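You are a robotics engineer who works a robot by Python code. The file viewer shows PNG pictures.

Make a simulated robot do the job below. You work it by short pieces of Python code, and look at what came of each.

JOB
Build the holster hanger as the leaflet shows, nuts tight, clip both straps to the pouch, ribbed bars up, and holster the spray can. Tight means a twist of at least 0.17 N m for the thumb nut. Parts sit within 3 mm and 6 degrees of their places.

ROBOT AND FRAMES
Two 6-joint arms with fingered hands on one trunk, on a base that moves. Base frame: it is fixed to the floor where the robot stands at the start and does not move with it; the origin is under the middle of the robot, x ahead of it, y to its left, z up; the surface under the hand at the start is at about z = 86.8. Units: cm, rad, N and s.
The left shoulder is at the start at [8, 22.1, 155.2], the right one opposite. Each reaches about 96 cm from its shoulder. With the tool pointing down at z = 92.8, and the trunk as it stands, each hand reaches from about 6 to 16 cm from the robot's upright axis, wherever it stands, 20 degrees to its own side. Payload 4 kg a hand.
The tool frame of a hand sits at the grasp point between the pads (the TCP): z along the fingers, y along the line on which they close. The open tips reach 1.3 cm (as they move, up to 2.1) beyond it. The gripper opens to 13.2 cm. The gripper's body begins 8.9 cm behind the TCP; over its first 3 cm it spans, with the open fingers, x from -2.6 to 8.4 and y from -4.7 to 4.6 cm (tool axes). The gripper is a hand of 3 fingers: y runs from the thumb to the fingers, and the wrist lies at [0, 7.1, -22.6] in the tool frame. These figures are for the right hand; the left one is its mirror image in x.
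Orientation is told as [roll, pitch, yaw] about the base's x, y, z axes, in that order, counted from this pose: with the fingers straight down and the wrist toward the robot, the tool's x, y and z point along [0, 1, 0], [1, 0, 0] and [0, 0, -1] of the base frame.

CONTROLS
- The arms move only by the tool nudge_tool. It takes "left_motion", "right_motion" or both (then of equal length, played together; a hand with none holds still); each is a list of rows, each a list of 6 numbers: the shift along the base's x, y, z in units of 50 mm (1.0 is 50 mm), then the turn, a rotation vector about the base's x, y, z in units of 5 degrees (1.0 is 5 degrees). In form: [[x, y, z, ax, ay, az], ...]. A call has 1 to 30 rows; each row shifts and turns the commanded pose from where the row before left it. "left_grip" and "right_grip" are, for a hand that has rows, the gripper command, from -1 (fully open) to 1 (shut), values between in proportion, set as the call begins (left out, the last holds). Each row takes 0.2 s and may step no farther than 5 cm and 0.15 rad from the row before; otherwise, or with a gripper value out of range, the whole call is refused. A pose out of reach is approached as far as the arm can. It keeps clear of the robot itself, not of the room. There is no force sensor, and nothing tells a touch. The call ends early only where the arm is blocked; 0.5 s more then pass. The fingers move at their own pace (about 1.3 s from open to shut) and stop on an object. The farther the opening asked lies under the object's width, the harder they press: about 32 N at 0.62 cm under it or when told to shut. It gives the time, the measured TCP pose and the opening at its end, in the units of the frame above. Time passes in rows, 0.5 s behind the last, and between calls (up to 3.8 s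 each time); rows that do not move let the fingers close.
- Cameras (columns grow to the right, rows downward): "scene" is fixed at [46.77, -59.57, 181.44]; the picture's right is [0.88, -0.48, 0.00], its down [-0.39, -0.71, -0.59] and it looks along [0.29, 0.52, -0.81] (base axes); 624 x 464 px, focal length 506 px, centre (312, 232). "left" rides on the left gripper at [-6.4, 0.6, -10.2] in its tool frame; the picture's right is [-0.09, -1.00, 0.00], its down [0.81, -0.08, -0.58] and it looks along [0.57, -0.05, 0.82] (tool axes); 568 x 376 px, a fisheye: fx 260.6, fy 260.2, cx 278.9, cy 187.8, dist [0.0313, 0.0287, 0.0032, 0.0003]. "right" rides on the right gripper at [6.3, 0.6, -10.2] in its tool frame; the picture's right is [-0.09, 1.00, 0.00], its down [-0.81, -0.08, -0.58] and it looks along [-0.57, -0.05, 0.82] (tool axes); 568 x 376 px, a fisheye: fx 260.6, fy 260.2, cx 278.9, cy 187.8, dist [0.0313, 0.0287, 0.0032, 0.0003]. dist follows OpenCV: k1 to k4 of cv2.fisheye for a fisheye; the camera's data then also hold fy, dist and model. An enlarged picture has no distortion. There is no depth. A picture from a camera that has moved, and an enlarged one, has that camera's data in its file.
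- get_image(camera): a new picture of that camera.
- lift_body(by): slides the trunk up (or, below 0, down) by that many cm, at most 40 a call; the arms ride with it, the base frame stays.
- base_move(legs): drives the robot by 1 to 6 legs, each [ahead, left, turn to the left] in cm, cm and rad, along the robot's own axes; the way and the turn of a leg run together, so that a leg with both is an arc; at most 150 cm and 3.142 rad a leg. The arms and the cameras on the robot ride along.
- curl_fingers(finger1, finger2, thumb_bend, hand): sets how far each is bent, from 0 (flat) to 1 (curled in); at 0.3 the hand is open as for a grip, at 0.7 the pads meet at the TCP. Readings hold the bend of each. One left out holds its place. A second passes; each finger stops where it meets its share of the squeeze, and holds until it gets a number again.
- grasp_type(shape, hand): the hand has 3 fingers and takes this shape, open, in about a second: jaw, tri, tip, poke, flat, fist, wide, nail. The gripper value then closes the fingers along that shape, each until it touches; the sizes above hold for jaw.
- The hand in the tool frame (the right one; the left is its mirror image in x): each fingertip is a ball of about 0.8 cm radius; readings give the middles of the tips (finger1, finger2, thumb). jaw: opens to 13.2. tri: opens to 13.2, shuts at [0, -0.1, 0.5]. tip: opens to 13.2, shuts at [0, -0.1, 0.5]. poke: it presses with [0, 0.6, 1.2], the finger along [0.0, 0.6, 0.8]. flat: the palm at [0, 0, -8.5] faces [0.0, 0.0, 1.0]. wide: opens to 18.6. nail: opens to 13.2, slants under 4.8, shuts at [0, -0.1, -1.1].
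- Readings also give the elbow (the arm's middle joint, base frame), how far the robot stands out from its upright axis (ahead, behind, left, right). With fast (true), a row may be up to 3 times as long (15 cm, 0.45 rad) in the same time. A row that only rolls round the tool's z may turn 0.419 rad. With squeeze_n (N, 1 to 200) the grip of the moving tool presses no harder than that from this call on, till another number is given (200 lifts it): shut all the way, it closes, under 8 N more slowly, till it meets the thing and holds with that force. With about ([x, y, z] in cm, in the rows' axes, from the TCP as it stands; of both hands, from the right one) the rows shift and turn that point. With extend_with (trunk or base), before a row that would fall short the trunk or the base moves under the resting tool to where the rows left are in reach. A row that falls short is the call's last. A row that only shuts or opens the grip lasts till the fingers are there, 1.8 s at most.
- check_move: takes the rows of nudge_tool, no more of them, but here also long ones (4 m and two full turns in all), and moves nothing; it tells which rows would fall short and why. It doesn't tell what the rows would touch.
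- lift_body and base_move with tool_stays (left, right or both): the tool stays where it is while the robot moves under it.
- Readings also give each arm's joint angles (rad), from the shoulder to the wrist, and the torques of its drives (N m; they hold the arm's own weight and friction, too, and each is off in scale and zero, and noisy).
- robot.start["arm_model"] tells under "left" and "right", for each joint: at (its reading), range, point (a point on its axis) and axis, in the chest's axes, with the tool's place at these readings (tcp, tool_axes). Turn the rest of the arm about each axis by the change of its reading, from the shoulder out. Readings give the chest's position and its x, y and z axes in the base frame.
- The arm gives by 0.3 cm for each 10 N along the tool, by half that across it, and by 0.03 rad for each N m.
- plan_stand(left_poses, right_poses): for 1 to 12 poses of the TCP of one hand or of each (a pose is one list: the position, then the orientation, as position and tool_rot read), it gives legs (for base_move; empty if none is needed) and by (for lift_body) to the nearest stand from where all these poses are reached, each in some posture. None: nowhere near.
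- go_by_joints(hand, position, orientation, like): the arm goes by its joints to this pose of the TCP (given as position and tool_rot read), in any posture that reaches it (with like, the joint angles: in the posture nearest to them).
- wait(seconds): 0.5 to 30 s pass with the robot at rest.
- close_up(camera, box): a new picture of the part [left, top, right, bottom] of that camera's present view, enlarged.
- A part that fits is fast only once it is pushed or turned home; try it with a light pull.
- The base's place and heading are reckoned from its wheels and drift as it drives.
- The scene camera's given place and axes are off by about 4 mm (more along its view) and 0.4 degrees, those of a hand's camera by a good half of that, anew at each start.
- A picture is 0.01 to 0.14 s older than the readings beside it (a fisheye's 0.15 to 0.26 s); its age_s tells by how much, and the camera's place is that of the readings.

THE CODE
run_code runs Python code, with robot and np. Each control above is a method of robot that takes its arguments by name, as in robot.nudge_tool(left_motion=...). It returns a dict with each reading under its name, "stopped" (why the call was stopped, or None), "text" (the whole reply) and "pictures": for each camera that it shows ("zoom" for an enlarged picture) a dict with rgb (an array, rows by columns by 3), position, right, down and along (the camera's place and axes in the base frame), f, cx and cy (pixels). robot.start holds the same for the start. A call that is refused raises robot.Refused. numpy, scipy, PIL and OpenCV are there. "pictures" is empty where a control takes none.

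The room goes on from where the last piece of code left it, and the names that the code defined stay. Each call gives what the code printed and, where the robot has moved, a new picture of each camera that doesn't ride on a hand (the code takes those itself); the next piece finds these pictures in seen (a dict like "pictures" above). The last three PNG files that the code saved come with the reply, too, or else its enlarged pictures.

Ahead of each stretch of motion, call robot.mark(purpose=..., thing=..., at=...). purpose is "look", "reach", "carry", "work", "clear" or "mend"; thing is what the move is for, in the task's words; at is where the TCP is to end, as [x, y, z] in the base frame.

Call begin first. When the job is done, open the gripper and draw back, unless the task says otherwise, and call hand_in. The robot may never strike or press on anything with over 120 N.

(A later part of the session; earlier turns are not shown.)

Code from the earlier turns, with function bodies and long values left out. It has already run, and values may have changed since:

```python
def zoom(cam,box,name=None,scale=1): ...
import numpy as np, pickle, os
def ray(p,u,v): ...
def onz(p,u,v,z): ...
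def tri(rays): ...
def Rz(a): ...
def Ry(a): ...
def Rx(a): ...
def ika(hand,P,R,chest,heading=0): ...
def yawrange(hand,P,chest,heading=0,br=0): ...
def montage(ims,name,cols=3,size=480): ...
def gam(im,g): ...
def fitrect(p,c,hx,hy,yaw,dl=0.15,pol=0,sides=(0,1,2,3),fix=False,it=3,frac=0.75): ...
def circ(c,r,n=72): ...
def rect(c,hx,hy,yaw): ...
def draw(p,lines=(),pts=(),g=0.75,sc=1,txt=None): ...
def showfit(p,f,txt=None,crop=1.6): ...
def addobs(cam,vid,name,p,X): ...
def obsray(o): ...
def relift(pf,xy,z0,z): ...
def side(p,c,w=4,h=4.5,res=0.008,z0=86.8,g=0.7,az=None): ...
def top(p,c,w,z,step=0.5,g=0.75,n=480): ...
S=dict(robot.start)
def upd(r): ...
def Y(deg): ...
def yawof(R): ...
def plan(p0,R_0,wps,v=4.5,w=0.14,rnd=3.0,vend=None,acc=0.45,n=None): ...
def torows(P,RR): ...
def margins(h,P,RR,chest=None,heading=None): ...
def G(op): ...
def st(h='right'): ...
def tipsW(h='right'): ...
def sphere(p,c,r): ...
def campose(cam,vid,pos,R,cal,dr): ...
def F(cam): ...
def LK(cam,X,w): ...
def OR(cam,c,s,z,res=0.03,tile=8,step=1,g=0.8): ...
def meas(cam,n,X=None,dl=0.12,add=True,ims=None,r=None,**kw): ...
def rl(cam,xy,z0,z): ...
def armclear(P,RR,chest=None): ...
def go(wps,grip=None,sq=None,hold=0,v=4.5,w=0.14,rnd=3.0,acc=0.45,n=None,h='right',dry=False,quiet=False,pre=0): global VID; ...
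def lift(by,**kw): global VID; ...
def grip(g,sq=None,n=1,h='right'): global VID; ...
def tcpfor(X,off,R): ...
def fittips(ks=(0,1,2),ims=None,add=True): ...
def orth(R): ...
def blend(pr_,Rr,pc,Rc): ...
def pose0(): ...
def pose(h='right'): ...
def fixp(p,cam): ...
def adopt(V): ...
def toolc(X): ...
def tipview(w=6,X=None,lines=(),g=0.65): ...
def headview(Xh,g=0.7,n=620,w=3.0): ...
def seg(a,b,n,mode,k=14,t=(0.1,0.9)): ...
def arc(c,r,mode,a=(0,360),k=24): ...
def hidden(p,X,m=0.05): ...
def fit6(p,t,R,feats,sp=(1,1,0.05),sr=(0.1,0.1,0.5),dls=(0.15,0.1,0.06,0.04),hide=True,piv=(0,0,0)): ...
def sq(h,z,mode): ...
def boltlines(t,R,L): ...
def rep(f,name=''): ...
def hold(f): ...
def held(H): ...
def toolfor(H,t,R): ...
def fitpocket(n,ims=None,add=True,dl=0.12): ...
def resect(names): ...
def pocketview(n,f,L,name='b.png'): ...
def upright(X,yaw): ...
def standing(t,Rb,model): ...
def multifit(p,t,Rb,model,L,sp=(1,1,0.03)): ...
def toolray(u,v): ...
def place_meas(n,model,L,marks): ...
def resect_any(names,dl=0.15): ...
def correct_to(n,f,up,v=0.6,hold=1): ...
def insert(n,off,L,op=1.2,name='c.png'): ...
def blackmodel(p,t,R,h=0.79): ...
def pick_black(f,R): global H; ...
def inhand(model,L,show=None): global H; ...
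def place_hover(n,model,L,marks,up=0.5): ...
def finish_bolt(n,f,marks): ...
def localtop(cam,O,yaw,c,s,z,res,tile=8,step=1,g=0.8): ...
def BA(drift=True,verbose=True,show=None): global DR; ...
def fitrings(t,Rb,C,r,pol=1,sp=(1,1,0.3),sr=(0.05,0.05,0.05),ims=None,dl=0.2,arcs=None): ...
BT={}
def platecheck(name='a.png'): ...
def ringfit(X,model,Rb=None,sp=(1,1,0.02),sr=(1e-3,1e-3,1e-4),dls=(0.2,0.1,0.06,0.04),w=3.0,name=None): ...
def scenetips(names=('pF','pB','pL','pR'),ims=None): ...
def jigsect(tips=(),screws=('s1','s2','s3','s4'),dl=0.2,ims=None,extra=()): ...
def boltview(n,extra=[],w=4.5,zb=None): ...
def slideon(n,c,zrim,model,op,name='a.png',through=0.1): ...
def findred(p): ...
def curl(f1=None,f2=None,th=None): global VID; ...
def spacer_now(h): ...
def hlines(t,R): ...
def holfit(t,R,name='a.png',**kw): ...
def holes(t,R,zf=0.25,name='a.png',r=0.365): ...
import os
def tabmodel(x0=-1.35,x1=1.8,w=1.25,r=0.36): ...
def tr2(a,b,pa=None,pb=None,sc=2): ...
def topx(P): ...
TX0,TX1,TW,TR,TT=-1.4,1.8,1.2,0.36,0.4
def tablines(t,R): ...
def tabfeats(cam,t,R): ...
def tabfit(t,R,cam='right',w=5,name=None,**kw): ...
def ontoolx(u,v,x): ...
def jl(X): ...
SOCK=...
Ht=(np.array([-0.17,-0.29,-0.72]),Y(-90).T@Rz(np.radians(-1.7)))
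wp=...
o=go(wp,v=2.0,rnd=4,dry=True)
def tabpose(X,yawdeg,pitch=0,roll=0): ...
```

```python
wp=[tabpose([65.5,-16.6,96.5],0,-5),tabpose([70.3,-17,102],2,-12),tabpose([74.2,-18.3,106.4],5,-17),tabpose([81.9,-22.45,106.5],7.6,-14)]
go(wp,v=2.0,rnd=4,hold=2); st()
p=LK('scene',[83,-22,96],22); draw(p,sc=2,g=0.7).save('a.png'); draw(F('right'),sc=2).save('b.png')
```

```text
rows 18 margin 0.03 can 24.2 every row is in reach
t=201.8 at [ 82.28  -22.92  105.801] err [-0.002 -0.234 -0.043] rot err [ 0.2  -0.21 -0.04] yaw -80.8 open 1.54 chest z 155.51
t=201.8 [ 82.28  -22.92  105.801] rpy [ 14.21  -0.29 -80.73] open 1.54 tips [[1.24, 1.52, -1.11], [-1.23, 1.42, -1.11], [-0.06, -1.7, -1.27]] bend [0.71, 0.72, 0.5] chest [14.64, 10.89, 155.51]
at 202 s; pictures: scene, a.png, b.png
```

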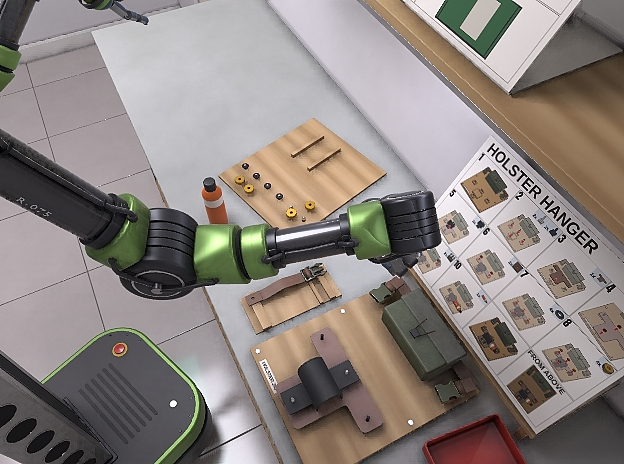

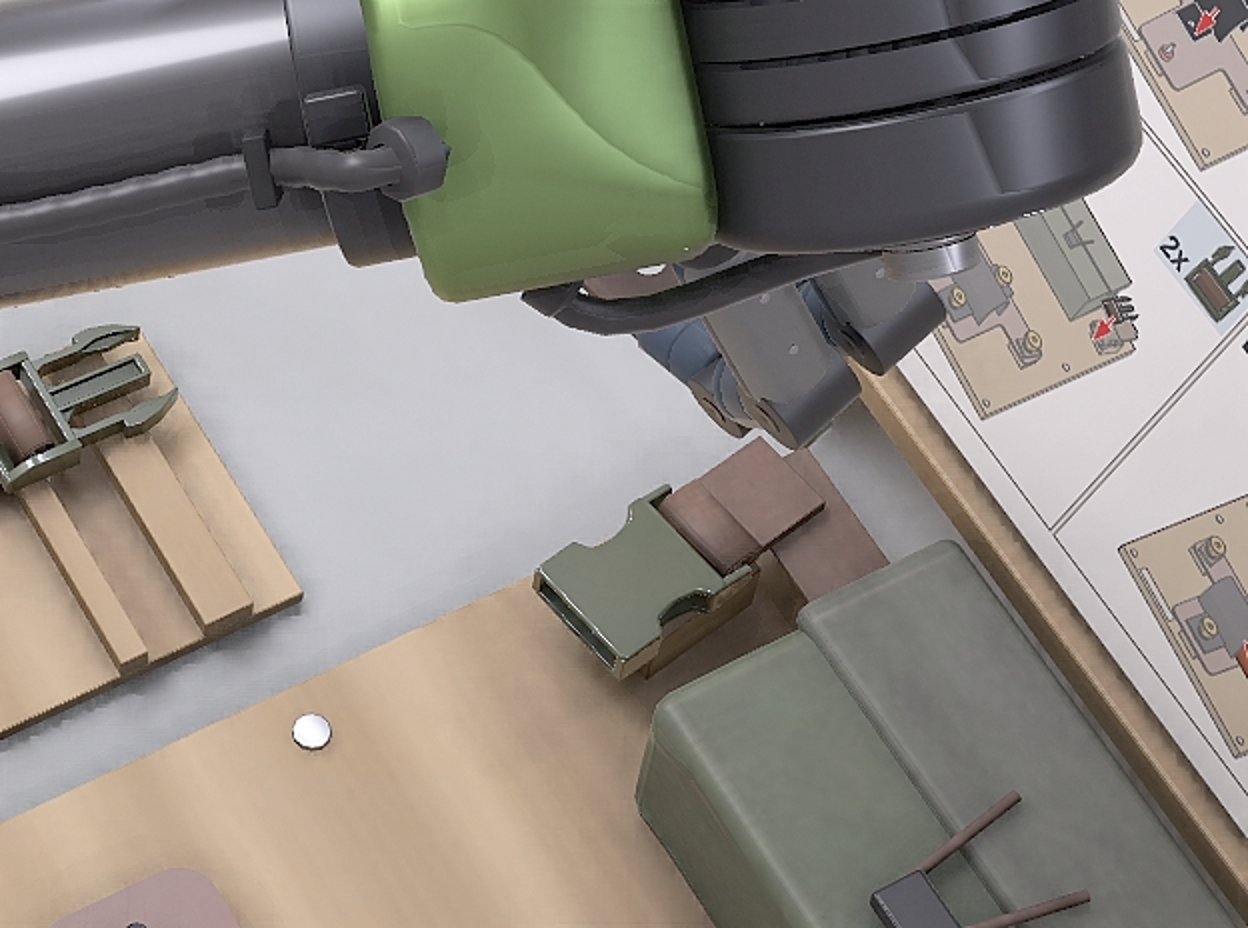

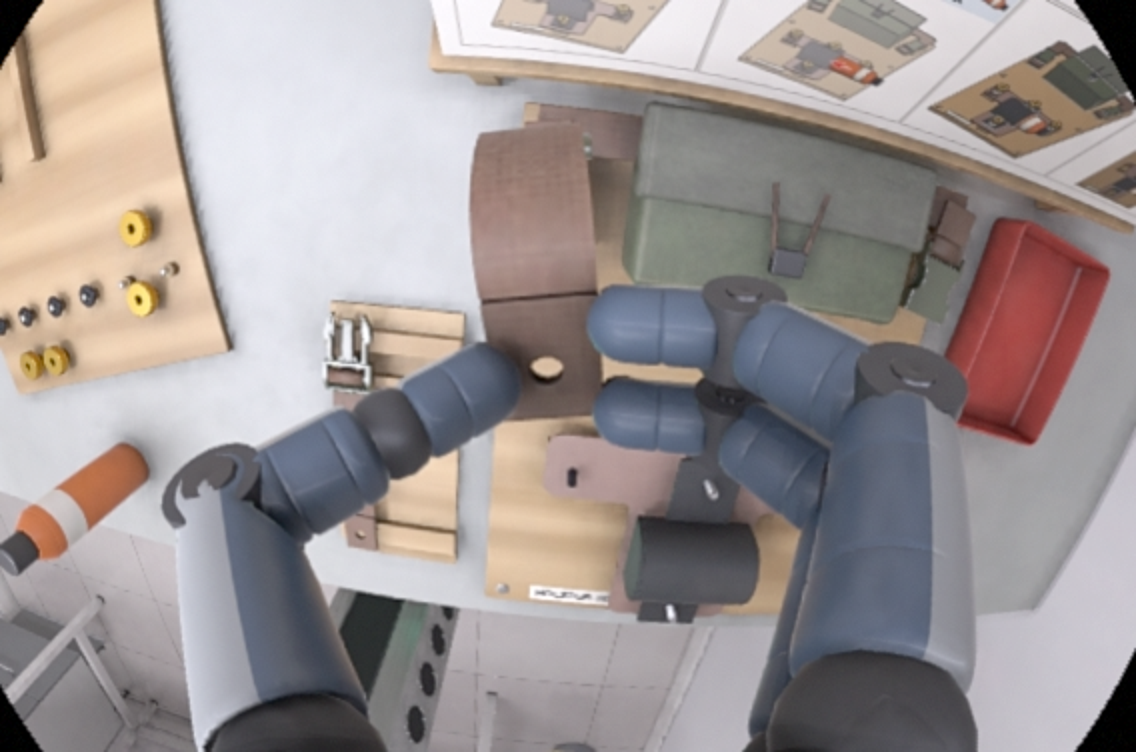

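```python
ph=fixp(zoom('right',[215,40,335,160]),'right'); draw(ph,sc=2,g=0.65).save('a.png')
ps=fixp(zoom('scene',[385,245,433,290]),'scene'); draw(ps,sc=2,g=0.6).save('b.png')
print(ph['position']); 
for z in(92,94,96,98,100,104): print(z,onz(fixp(F('right'),'right'),588/2,148/2,z),onz(fixp(F('right'),'right'),530/2,126/2,z))
t,R=held(Ht); print(t)
```

```text
[ 85.922 -22.897 117.079]
92 [ 87.702 -23.558  92.   ] [ 88.559 -20.802  92.   ]
94 [ 87.56  -23.506  94.   ] [ 88.349 -20.969  94.   ]
96 [ 87.418 -23.453  96.   ] [ 88.138 -21.136  96.   ]
98 [ 87.276 -23.4    98.   ] [ 87.928 -21.304  98.   ]
100 [ 87.134 -23.348 100.   ] [ 87.718 -21.471 100.   ]
104 [ 86.85  -23.242 104.   ] [ 87.297 -21.805 104.   ]
[ 81.896 -22.686 106.456]
at 204 s; pictures: a.png, b.png
```

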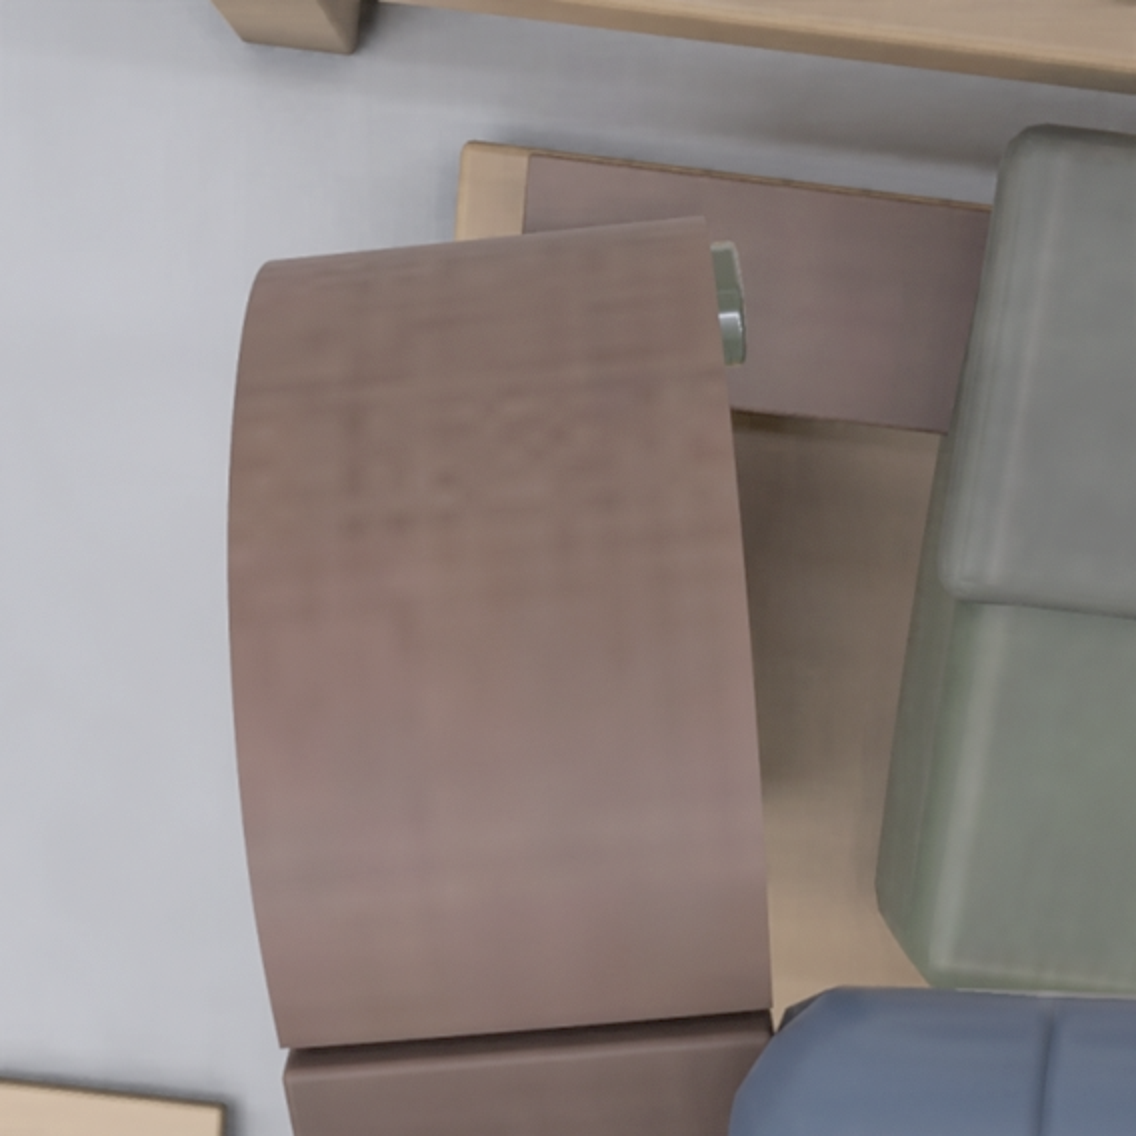

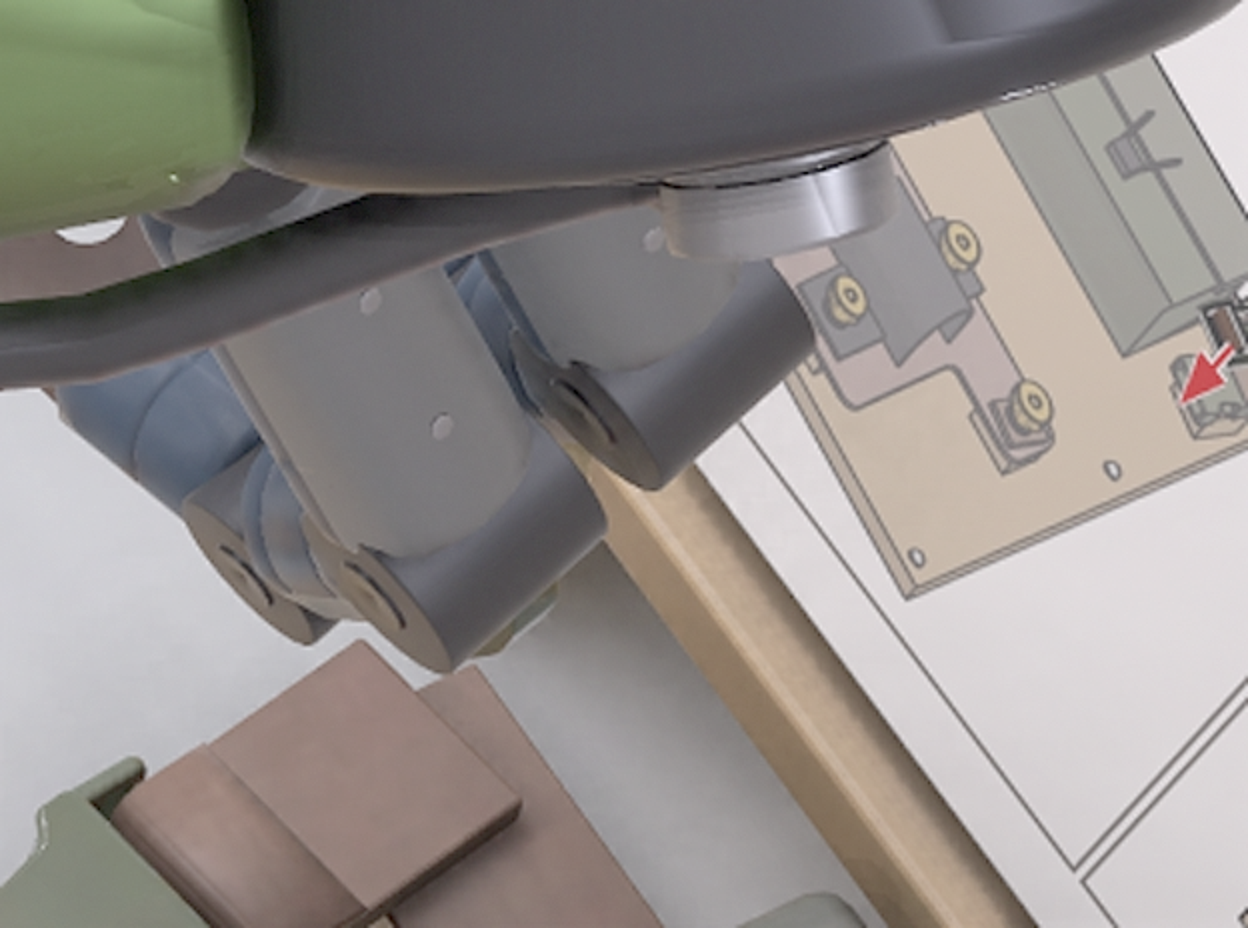

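```python
for z in(93,94,95,96,97): print(z,onz(ps,555/2,595/2,z),onz(ps,490/2,655/2,z))
# strap silhouette depth from its width, and frame depth from its thickness
o1,d1=ray(ph,268/2,262/2); o2,d2=ray(ph,704/2,216/2); ang=np.arccos(d1@d2); D=2.4/ang; print('strap far edge',o1+D*(d1+d2)/2)
o1,d1=ray(ph,730/2,241/2); o2,d2=ray(ph,738/2,365/2); ang=np.arccos(d1@d2); print('frame: angle',ang,'at 18 cm',ang*18, o1+18*(d1+d2)/2)
for (a,b) in(((233,480),(733,430)),((229,620),(750,590)),((245,820),(763,800)),((280,1047),(772,1007))):
    o1,d1=ray(ph,a[0]/2,a[1]/2); o2,d2=ray(ph,b[0]/2,b[1]/2); ang=np.arccos(d1@d2); print(o1+2.4/ang*(d1+d2)/2)
```

```text
93 [ 89.567 -22.207  93.   ] [ 88.599 -22.454  93.   ]
94 [ 89.079 -22.629  94.   ] [ 88.122 -22.873  94.   ]
95 [ 88.592 -23.05   95.   ] [ 87.646 -23.291  95.   ]
96 [ 88.104 -23.472  96.   ] [ 87.169 -23.71   96.   ]
97 [ 87.616 -23.894  97.   ] [ 86.692 -24.129  97.   ]
strap far edge [ 87.428 -21.817 104.026]
frame: angle 0.0467993454874367 at 18 cm 0.8423882187738606 [ 87.678 -23.309  99.175]
[ 86.276 -22.019 106.064]
[ 85.624 -22.135 106.717]
[ 84.745 -22.267 106.984]
[ 83.713 -22.418 106.854]
at 204 s; pictures: none, as the robot has not moved
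```

```python
def online(k,s,z): 
    b=BT['p'+k]; a=SOCK[k][1]; return np.array([b[0]+s*np.cos(a),b[1]+s*np.sin(a),z])
yL=np.degrees(SOCK['L'][1])
wp=[tabpose(online('L',12.0,102.6),yL,-11),tabpose(online('L',7.6,99.3),yL,-7),tabpose(online('L',4.4,96.6),yL,-4)]
go(wp,v=1.6,rnd=3,hold=1)
p=LK('scene',[80,-22.5,91],16); draw(p,sc=2,g=0.7).save('a.png'); draw(F('right'),sc=2).save('b.png')
```

```text
rows 12 margin 0.05 can 30.5 every row is in reach
t=206.5 at [ 73.28  -23.777  95.951] err [0.061 0.126 0.056] rot err [-0.28 -0.24  0.11] yaw -80.6 open 1.51 chest z 155.51
at 207 s; pictures: scene, a.png, b.png
```

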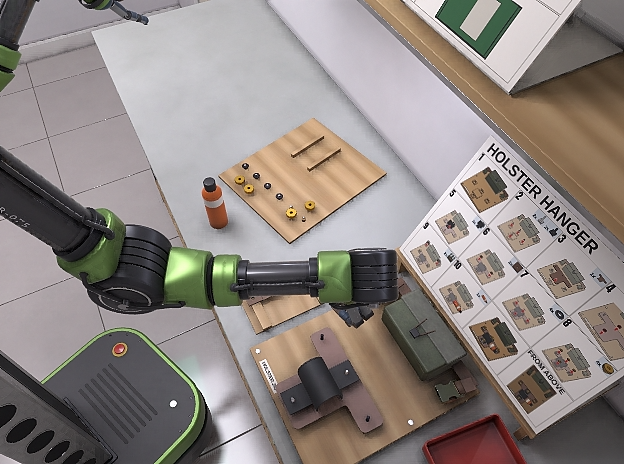

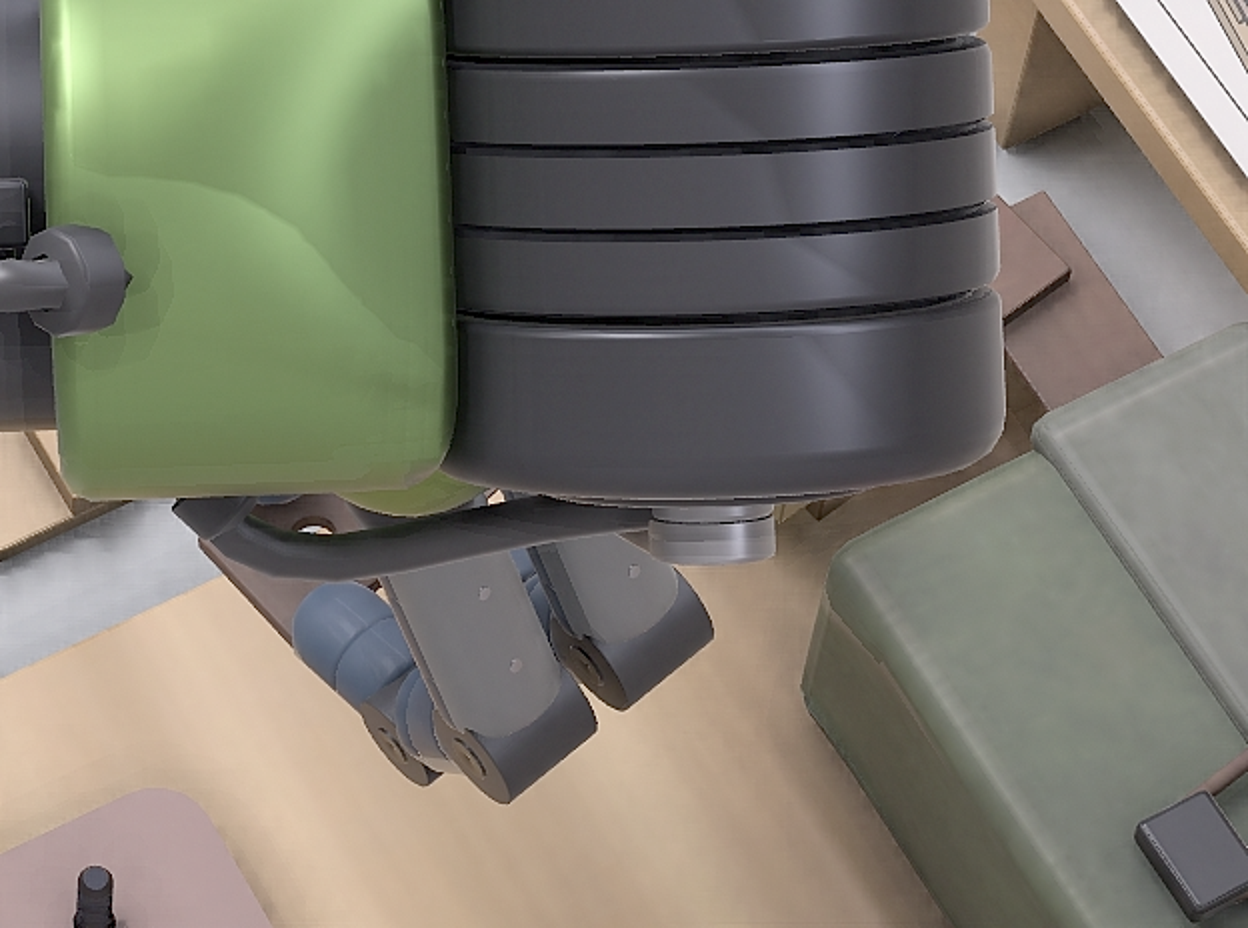

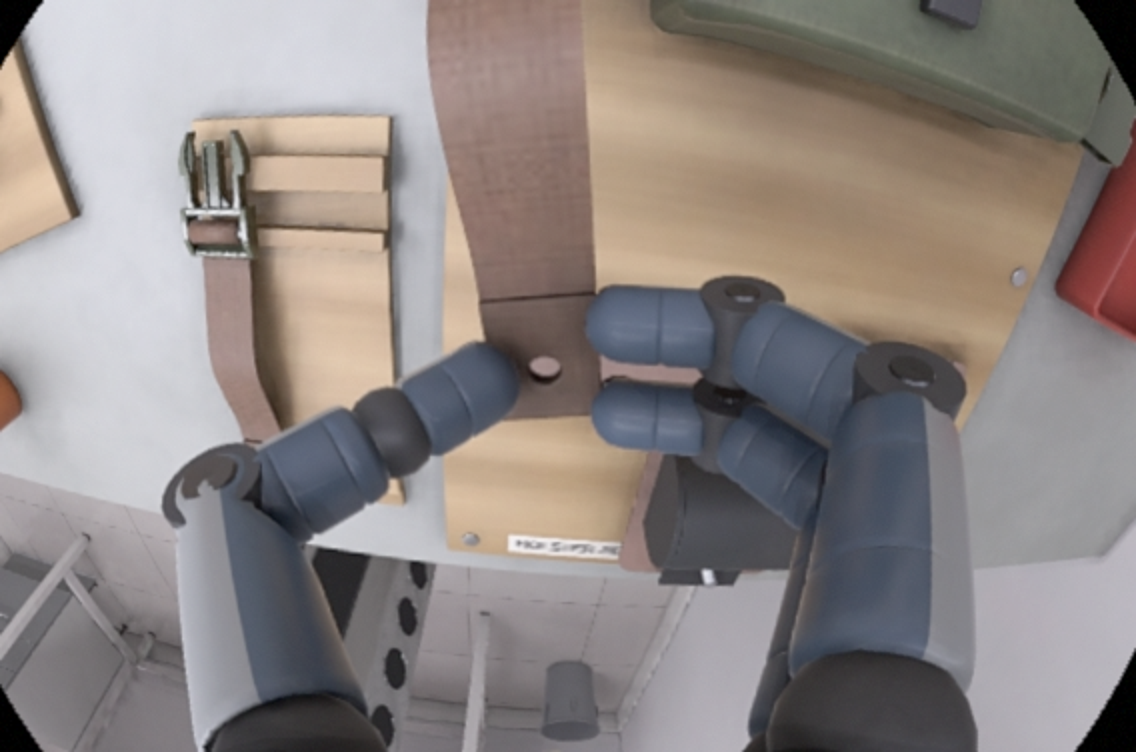

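```python
t,R=held(Ht); f=tabfit(t,R,sp=(0.1,0.1,0.05),sr=(0.03,0.03,0.5)); print(toolc(f['t'])); Ht=hold(f)
wp=[tabpose(online('L',1.0,92.9),yL,-1),tabpose(online('L',0,91.9),yL,0),tabpose(online('L',0,91.2),yL,0)]
go(wp,v=[1.5,1.0,0.5],rnd=[1,0.5],hold=1)
p=LK('scene',[78,-22.5,90],18); draw(p,sc=2,g=0.7).save('a.png'); draw(F('right'),sc=2).save('b.png')
```

```text
tab [ 73.042 -23.481  96.655] tilt [ 0.4 -6.1] yaw 8.4 sd [0.027 0.01  0.044] [1.3 0.7 0.9] res 0.006 n 57
[-0.135 -0.325 -0.719]
rows 9 margin 0.06 can 30.5 every row is in reach
t=208.5 at [ 68.725 -24.467  90.522] err [-0.026  0.064  0.046] rot err [0.15 0.12 0.11] yaw -81.4 open 1.5 chest z 155.51
at 208 s; pictures: scene, a.png, b.png
```

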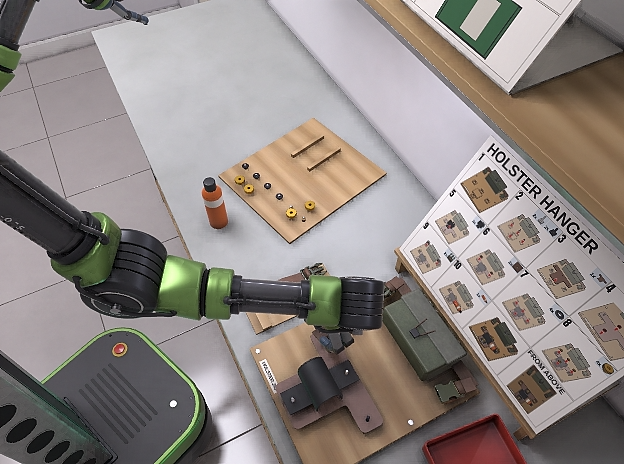

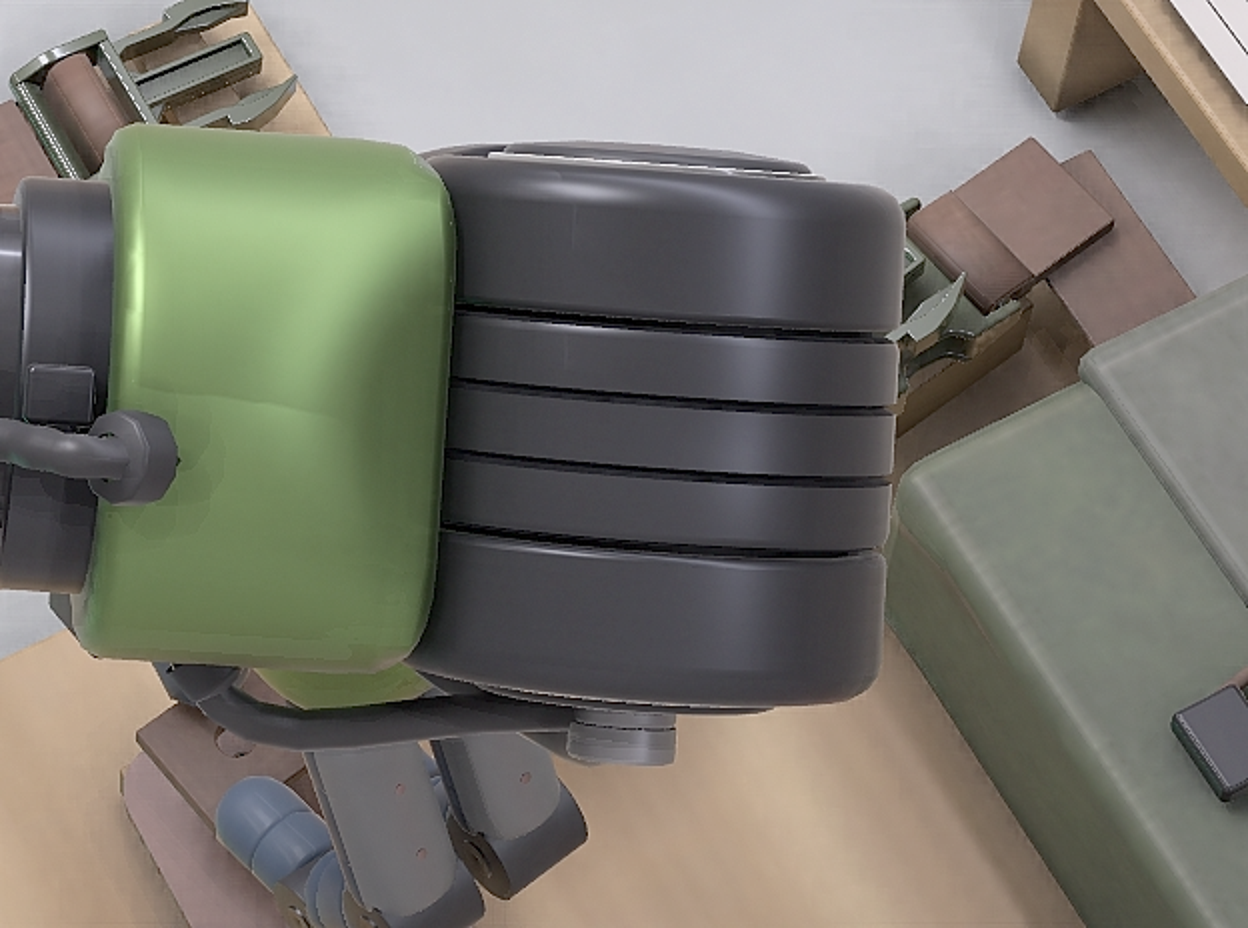

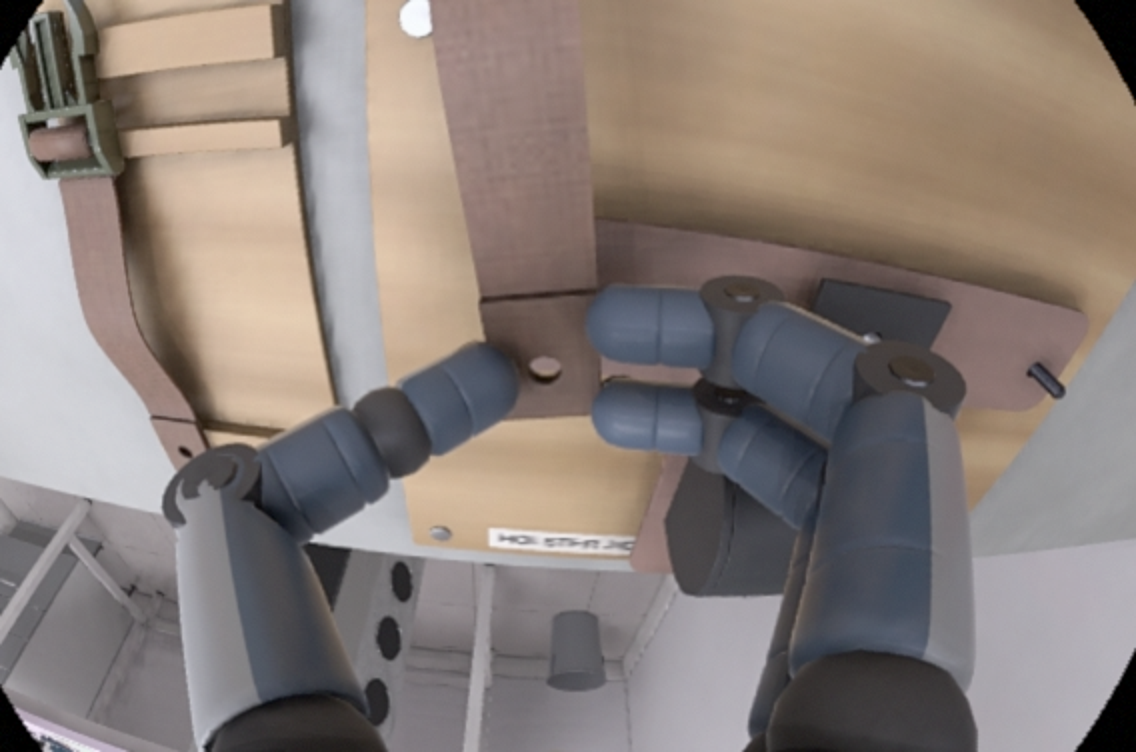

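```python
ims=[]; jigsect(tips=('pR','pF'),screws=('s1','s2','s3'),ims=ims)
t,R=held(Ht); f=tabfit(t,R,sp=(0.1,0.1,0.05),sr=(0.03,0.03,0.5)); print(toolc(f['t']),'hole-tip',f['t']-BT['pL'])
p=LK('scene',f['t'],5); i2=draw(p,tablines(f['t'],f['R'])+[circ(BT['pL'],0.199)],g=0.6,sc=2)
montage([f['im'],i2]+ims,'a.png',3,640)
```

```text
pR [-0.012 -0.011] res 0.002
   pF [0.022 0.004] res 0.004
   s1 [ 0.054 -0.046] res 0.011
   s2 [-0.017 -0.009] res 0.005
jigsect [0.054 0.069 0.028] [0.04 0.04 0.02] res [0.009 0.01  0.004]
tab [ 68.634 -24.101  91.28 ] tilt [ 0.3 -0.2] yaw 7.7 sd [0.033 0.009 0.044] [1.3 0.7 1. ] res 0.006 n 55
[-0.125 -0.321 -0.724] hole-tip [0.04  0.128 1.225]
at 208 s; pictures: a.png
```

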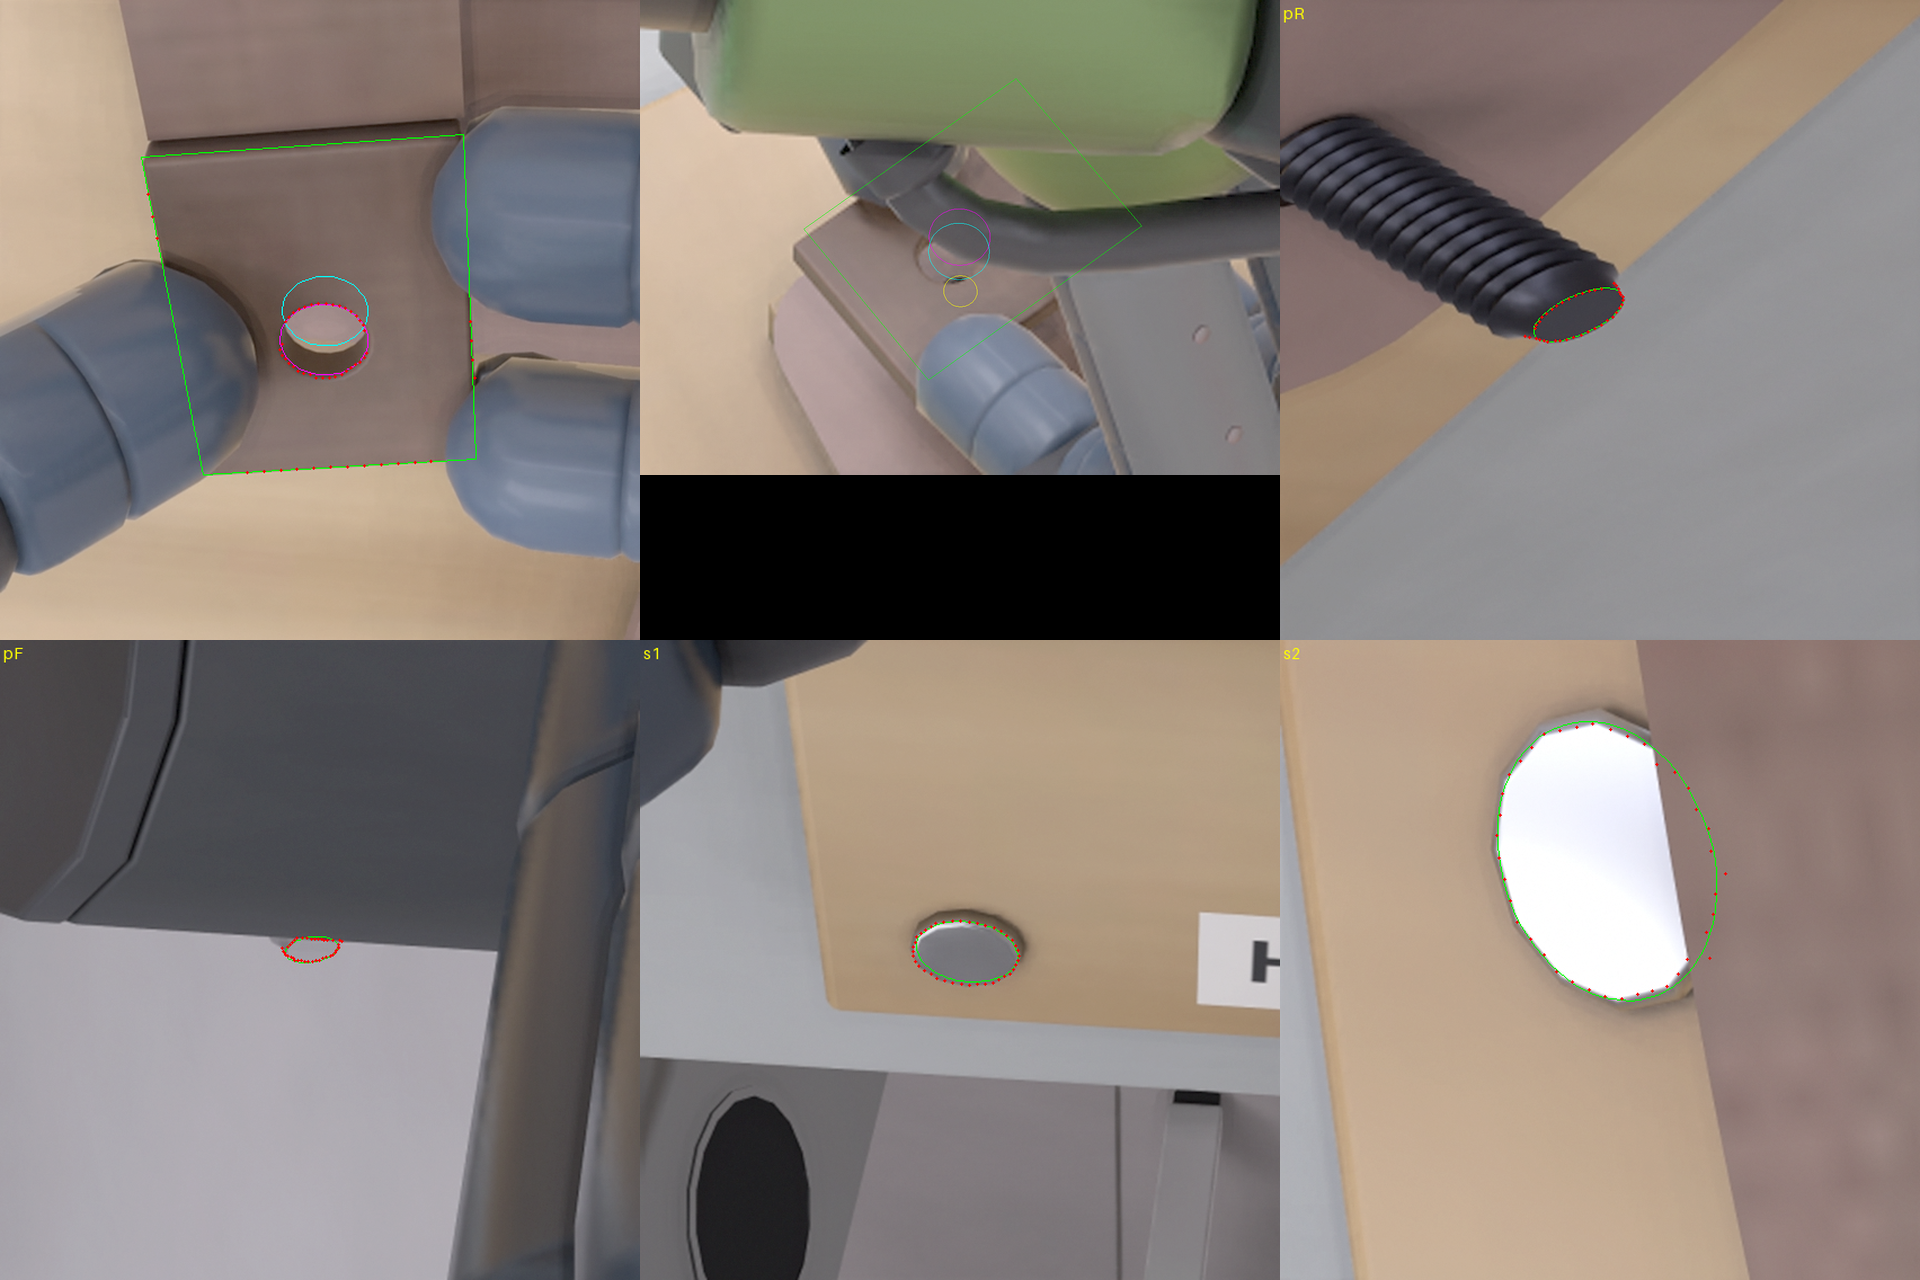

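```python
ps=LK('scene',f['t'],5); ph=LK('right',f['t'],5)
montage([draw(ps,g=0.6,sc=3).crop([336,296,1436,1196]),draw(ph,g=0.6,sc=2).crop([18,118,1118,1018])],'a.png',2,1100)
```

```text
at 208 s; pictures: none, as the robot has not moved
```

View a.png

```text
The path a.png is not an absolute path, it should start with `/`. Maybe you meant /a.png?
```

```python
print(os.getcwd()); draw(ps,g=0.6,sc=3).crop([336,296,1436,1196]).save('b.png'); draw(ph,g=0.6,sc=2).save('c.png')
```

```text
/workdir/runs/start0
at 208 s; pictures: b.png, c.png
```

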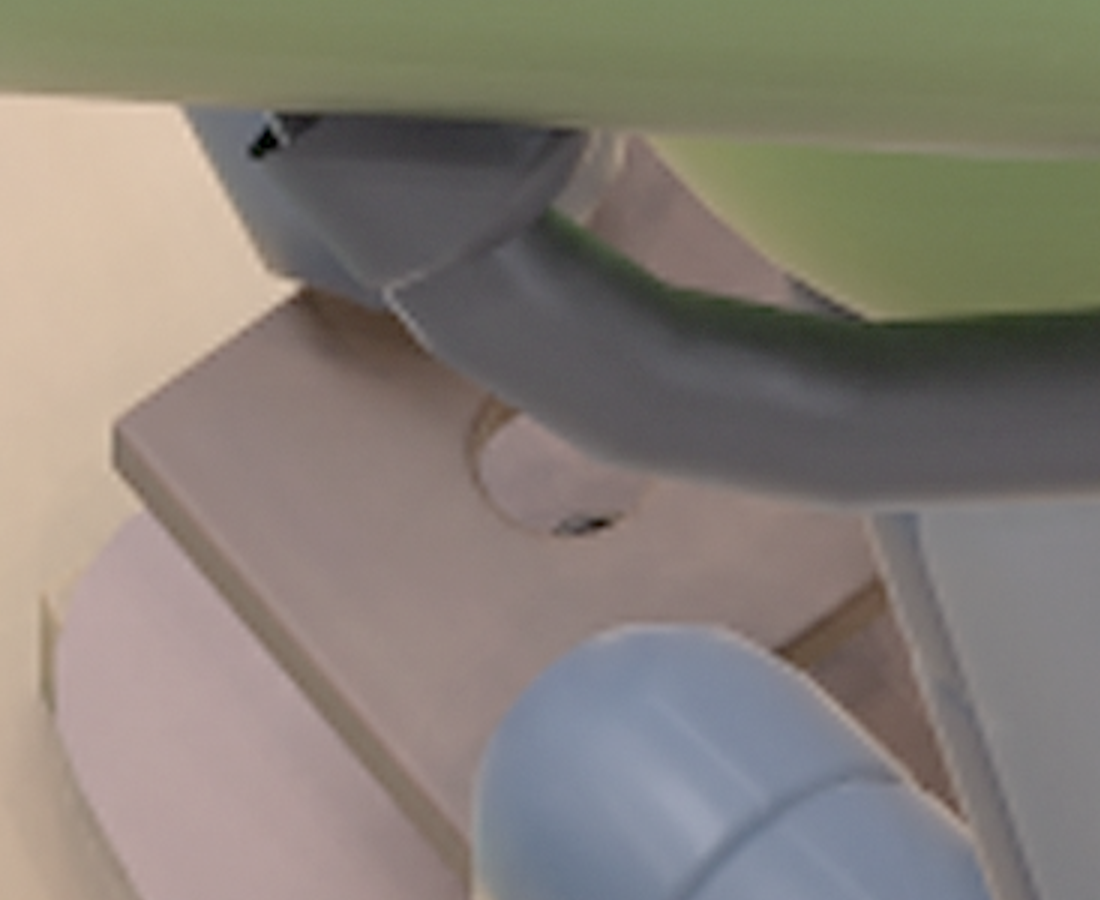

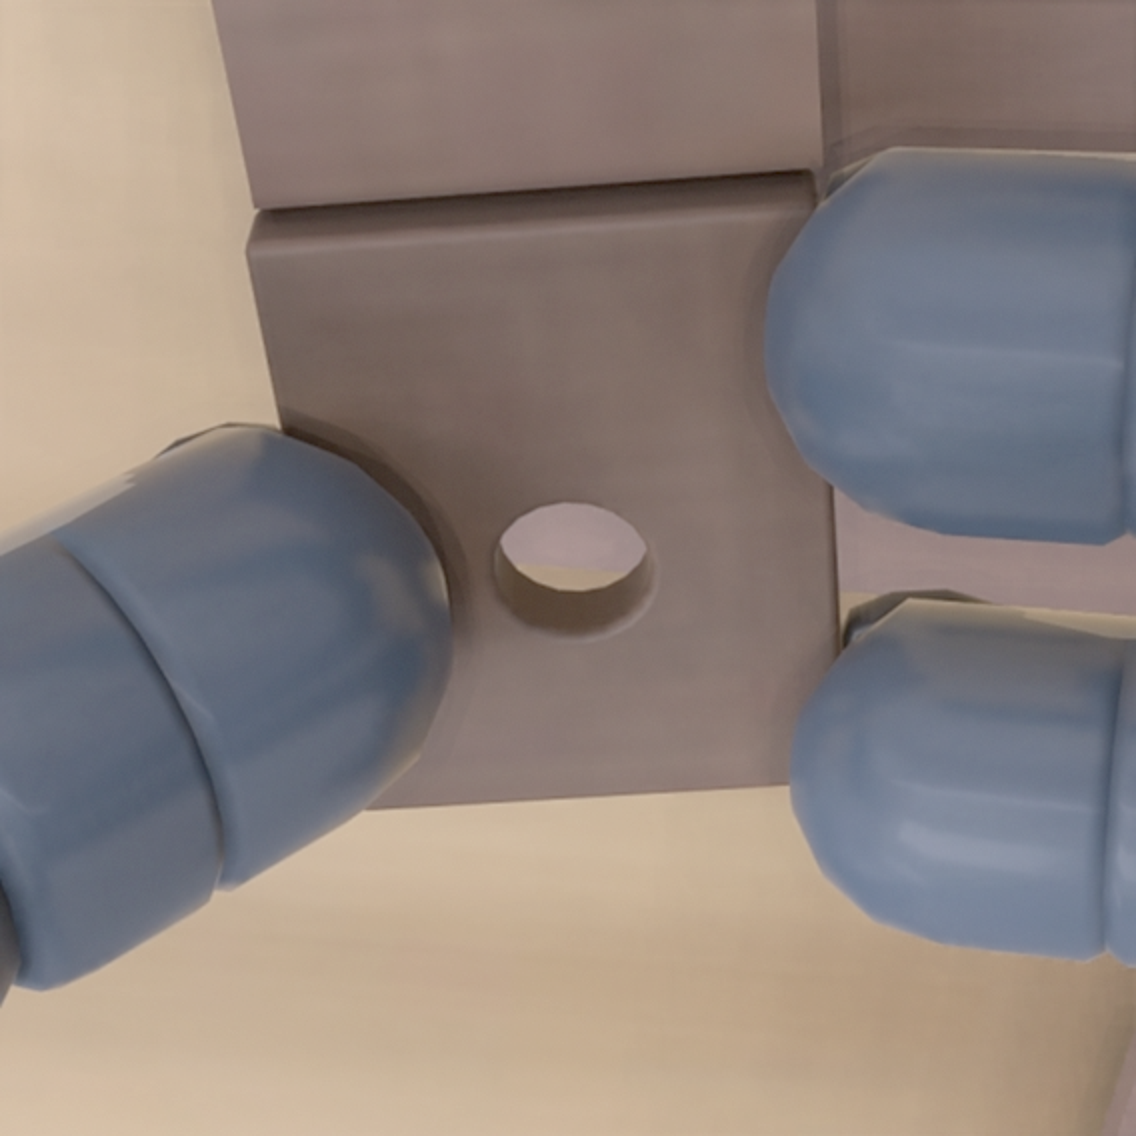

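```python
X,e=tri([ray(ps,(563+336)/3,(444+296)/3),ray(ph,573/2,567/2)]); print(X,e,X-BT['pL'],toolc(X))
sf=[arc([0,0,0],TR,0,a=(130,230),k=12),seg([TX0,-0.6,-TT],[TX0,TW,-TT],[-1,0,0],0),seg([TX0,TW,0],[-0.4,TW,0],[0,1,0],0,k=8),seg([0.3,-TW,0],[0.8,-TW,0],[0,-1,0],0,k=5)]
g=fit6(ps,X,f['R'],sf,sp=(0.2,0.2,0.001),sr=(1e-4,1e-4,0.02),dls=(0.08,0.05,0.04),hide=False); rep(g); print(g['t']-BT['pL'])
draw(ps,tablines(g['t'],g['R'])+[circ(BT['pL'],0.199),circ(BT['pL']-[0,0,0.1],0.29)],[g['E']],g=0.6,sc=3).crop([336,296,1436,1196]).save('d.png')
```

```text
[ 68.466 -24.106  91.045] [0.002479542743787056, 0.0024795427437753837] [-0.127  0.123  0.991] [-0.283 -0.34  -0.483]
 [ 68.473 -24.124  91.045] tilt [ 0.3 -0.2] yaw 7.6 sd [0.008 0.01  0.001] [0.  0.  0.6] res 0.005 n 39
[-0.121  0.105  0.991]
at 208 s; pictures: d.png
```

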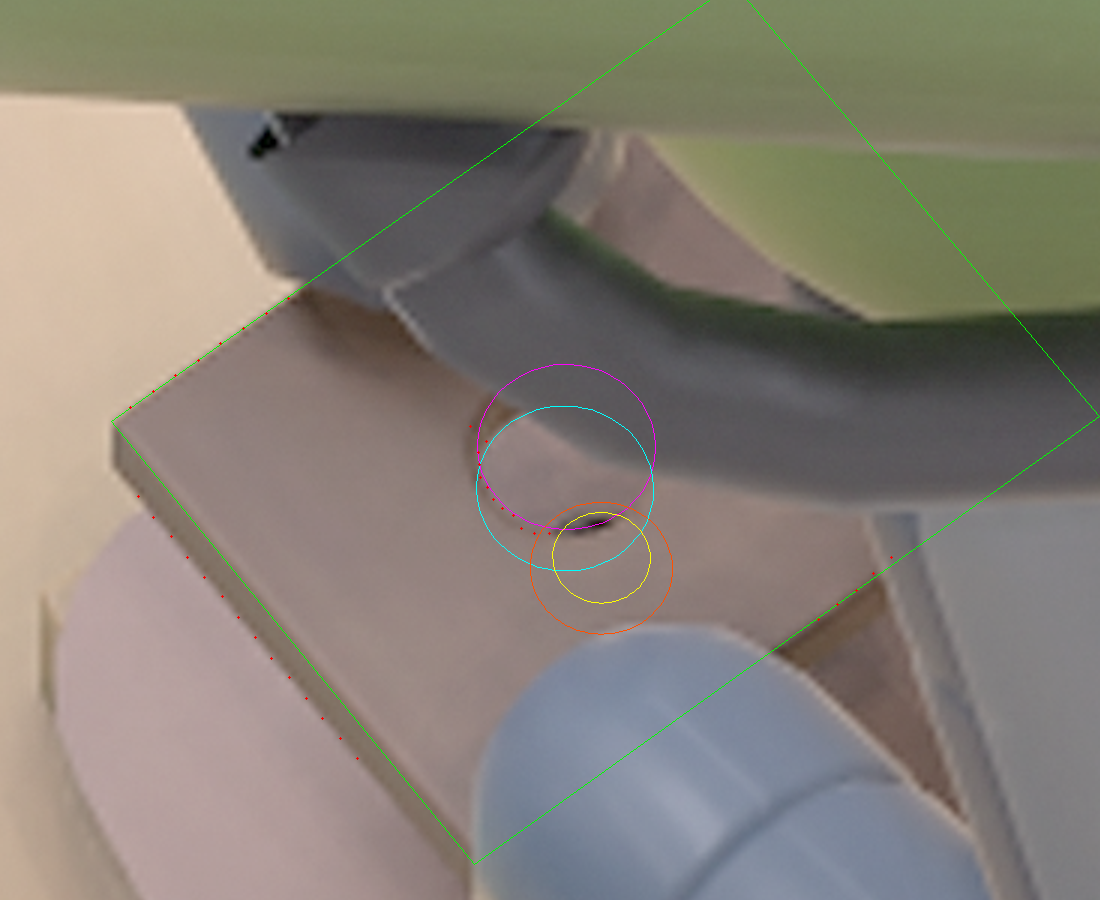

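```python
NI=[0]
def show(im):
    NI[0]+=1; n='p%d.png'%(NI[0]%12)
    if isinstance(im,list): montage(im,n,min(len(im),3) if len(im)!=4 else 2,640 if len(im) in(3,5,6) else 800)
    else: im.save(n)
Ht=hold(dict(t=(X+g['t'])/2,R=g['R']))
go([(pose()[0]+[0.11,-0.09,-0.42],pose()[1])],v=0.4,hold=1)
def tabcheck(k,tips,screws):
    jigsect(tips=tips,screws=screws); t,R=held(Ht); print('hole-tip',t-BT[k])
    ps=LK('scene',t,5); ph=LK('right',t,3)
    show([draw(ps,tablines(t,R)+[circ(BT[k],0.199)],g=0.6,sc=3).crop([536,296,1336,1096]),draw(ph,tablines(t,R)+[circ(BT[k],0.199)],g=0.6)])
tabcheck('pL',('pR',),('s2',))
```

```text
rows 4 margin 0.09 can 30.8 every row is in reach
t=209.3 at [ 68.953 -24.519  90.112] err [ 0.064 -0.03  -0.018] rot err [-0.05 -0.09 -0.08] yaw -81.4 open 1.5 chest z 155.51
   pR [-0.018 -0.03 ] res 0.008
   s2 [ 0.008 -0.006] res 0.004
jigsect [-0.101  0.035 -0.034] [0.03 0.01 0.09] res [0.006 0.01 ]
hole-tip [-0.052  0.028  0.518]
at 209 s; pictures: scene, p1.png
```

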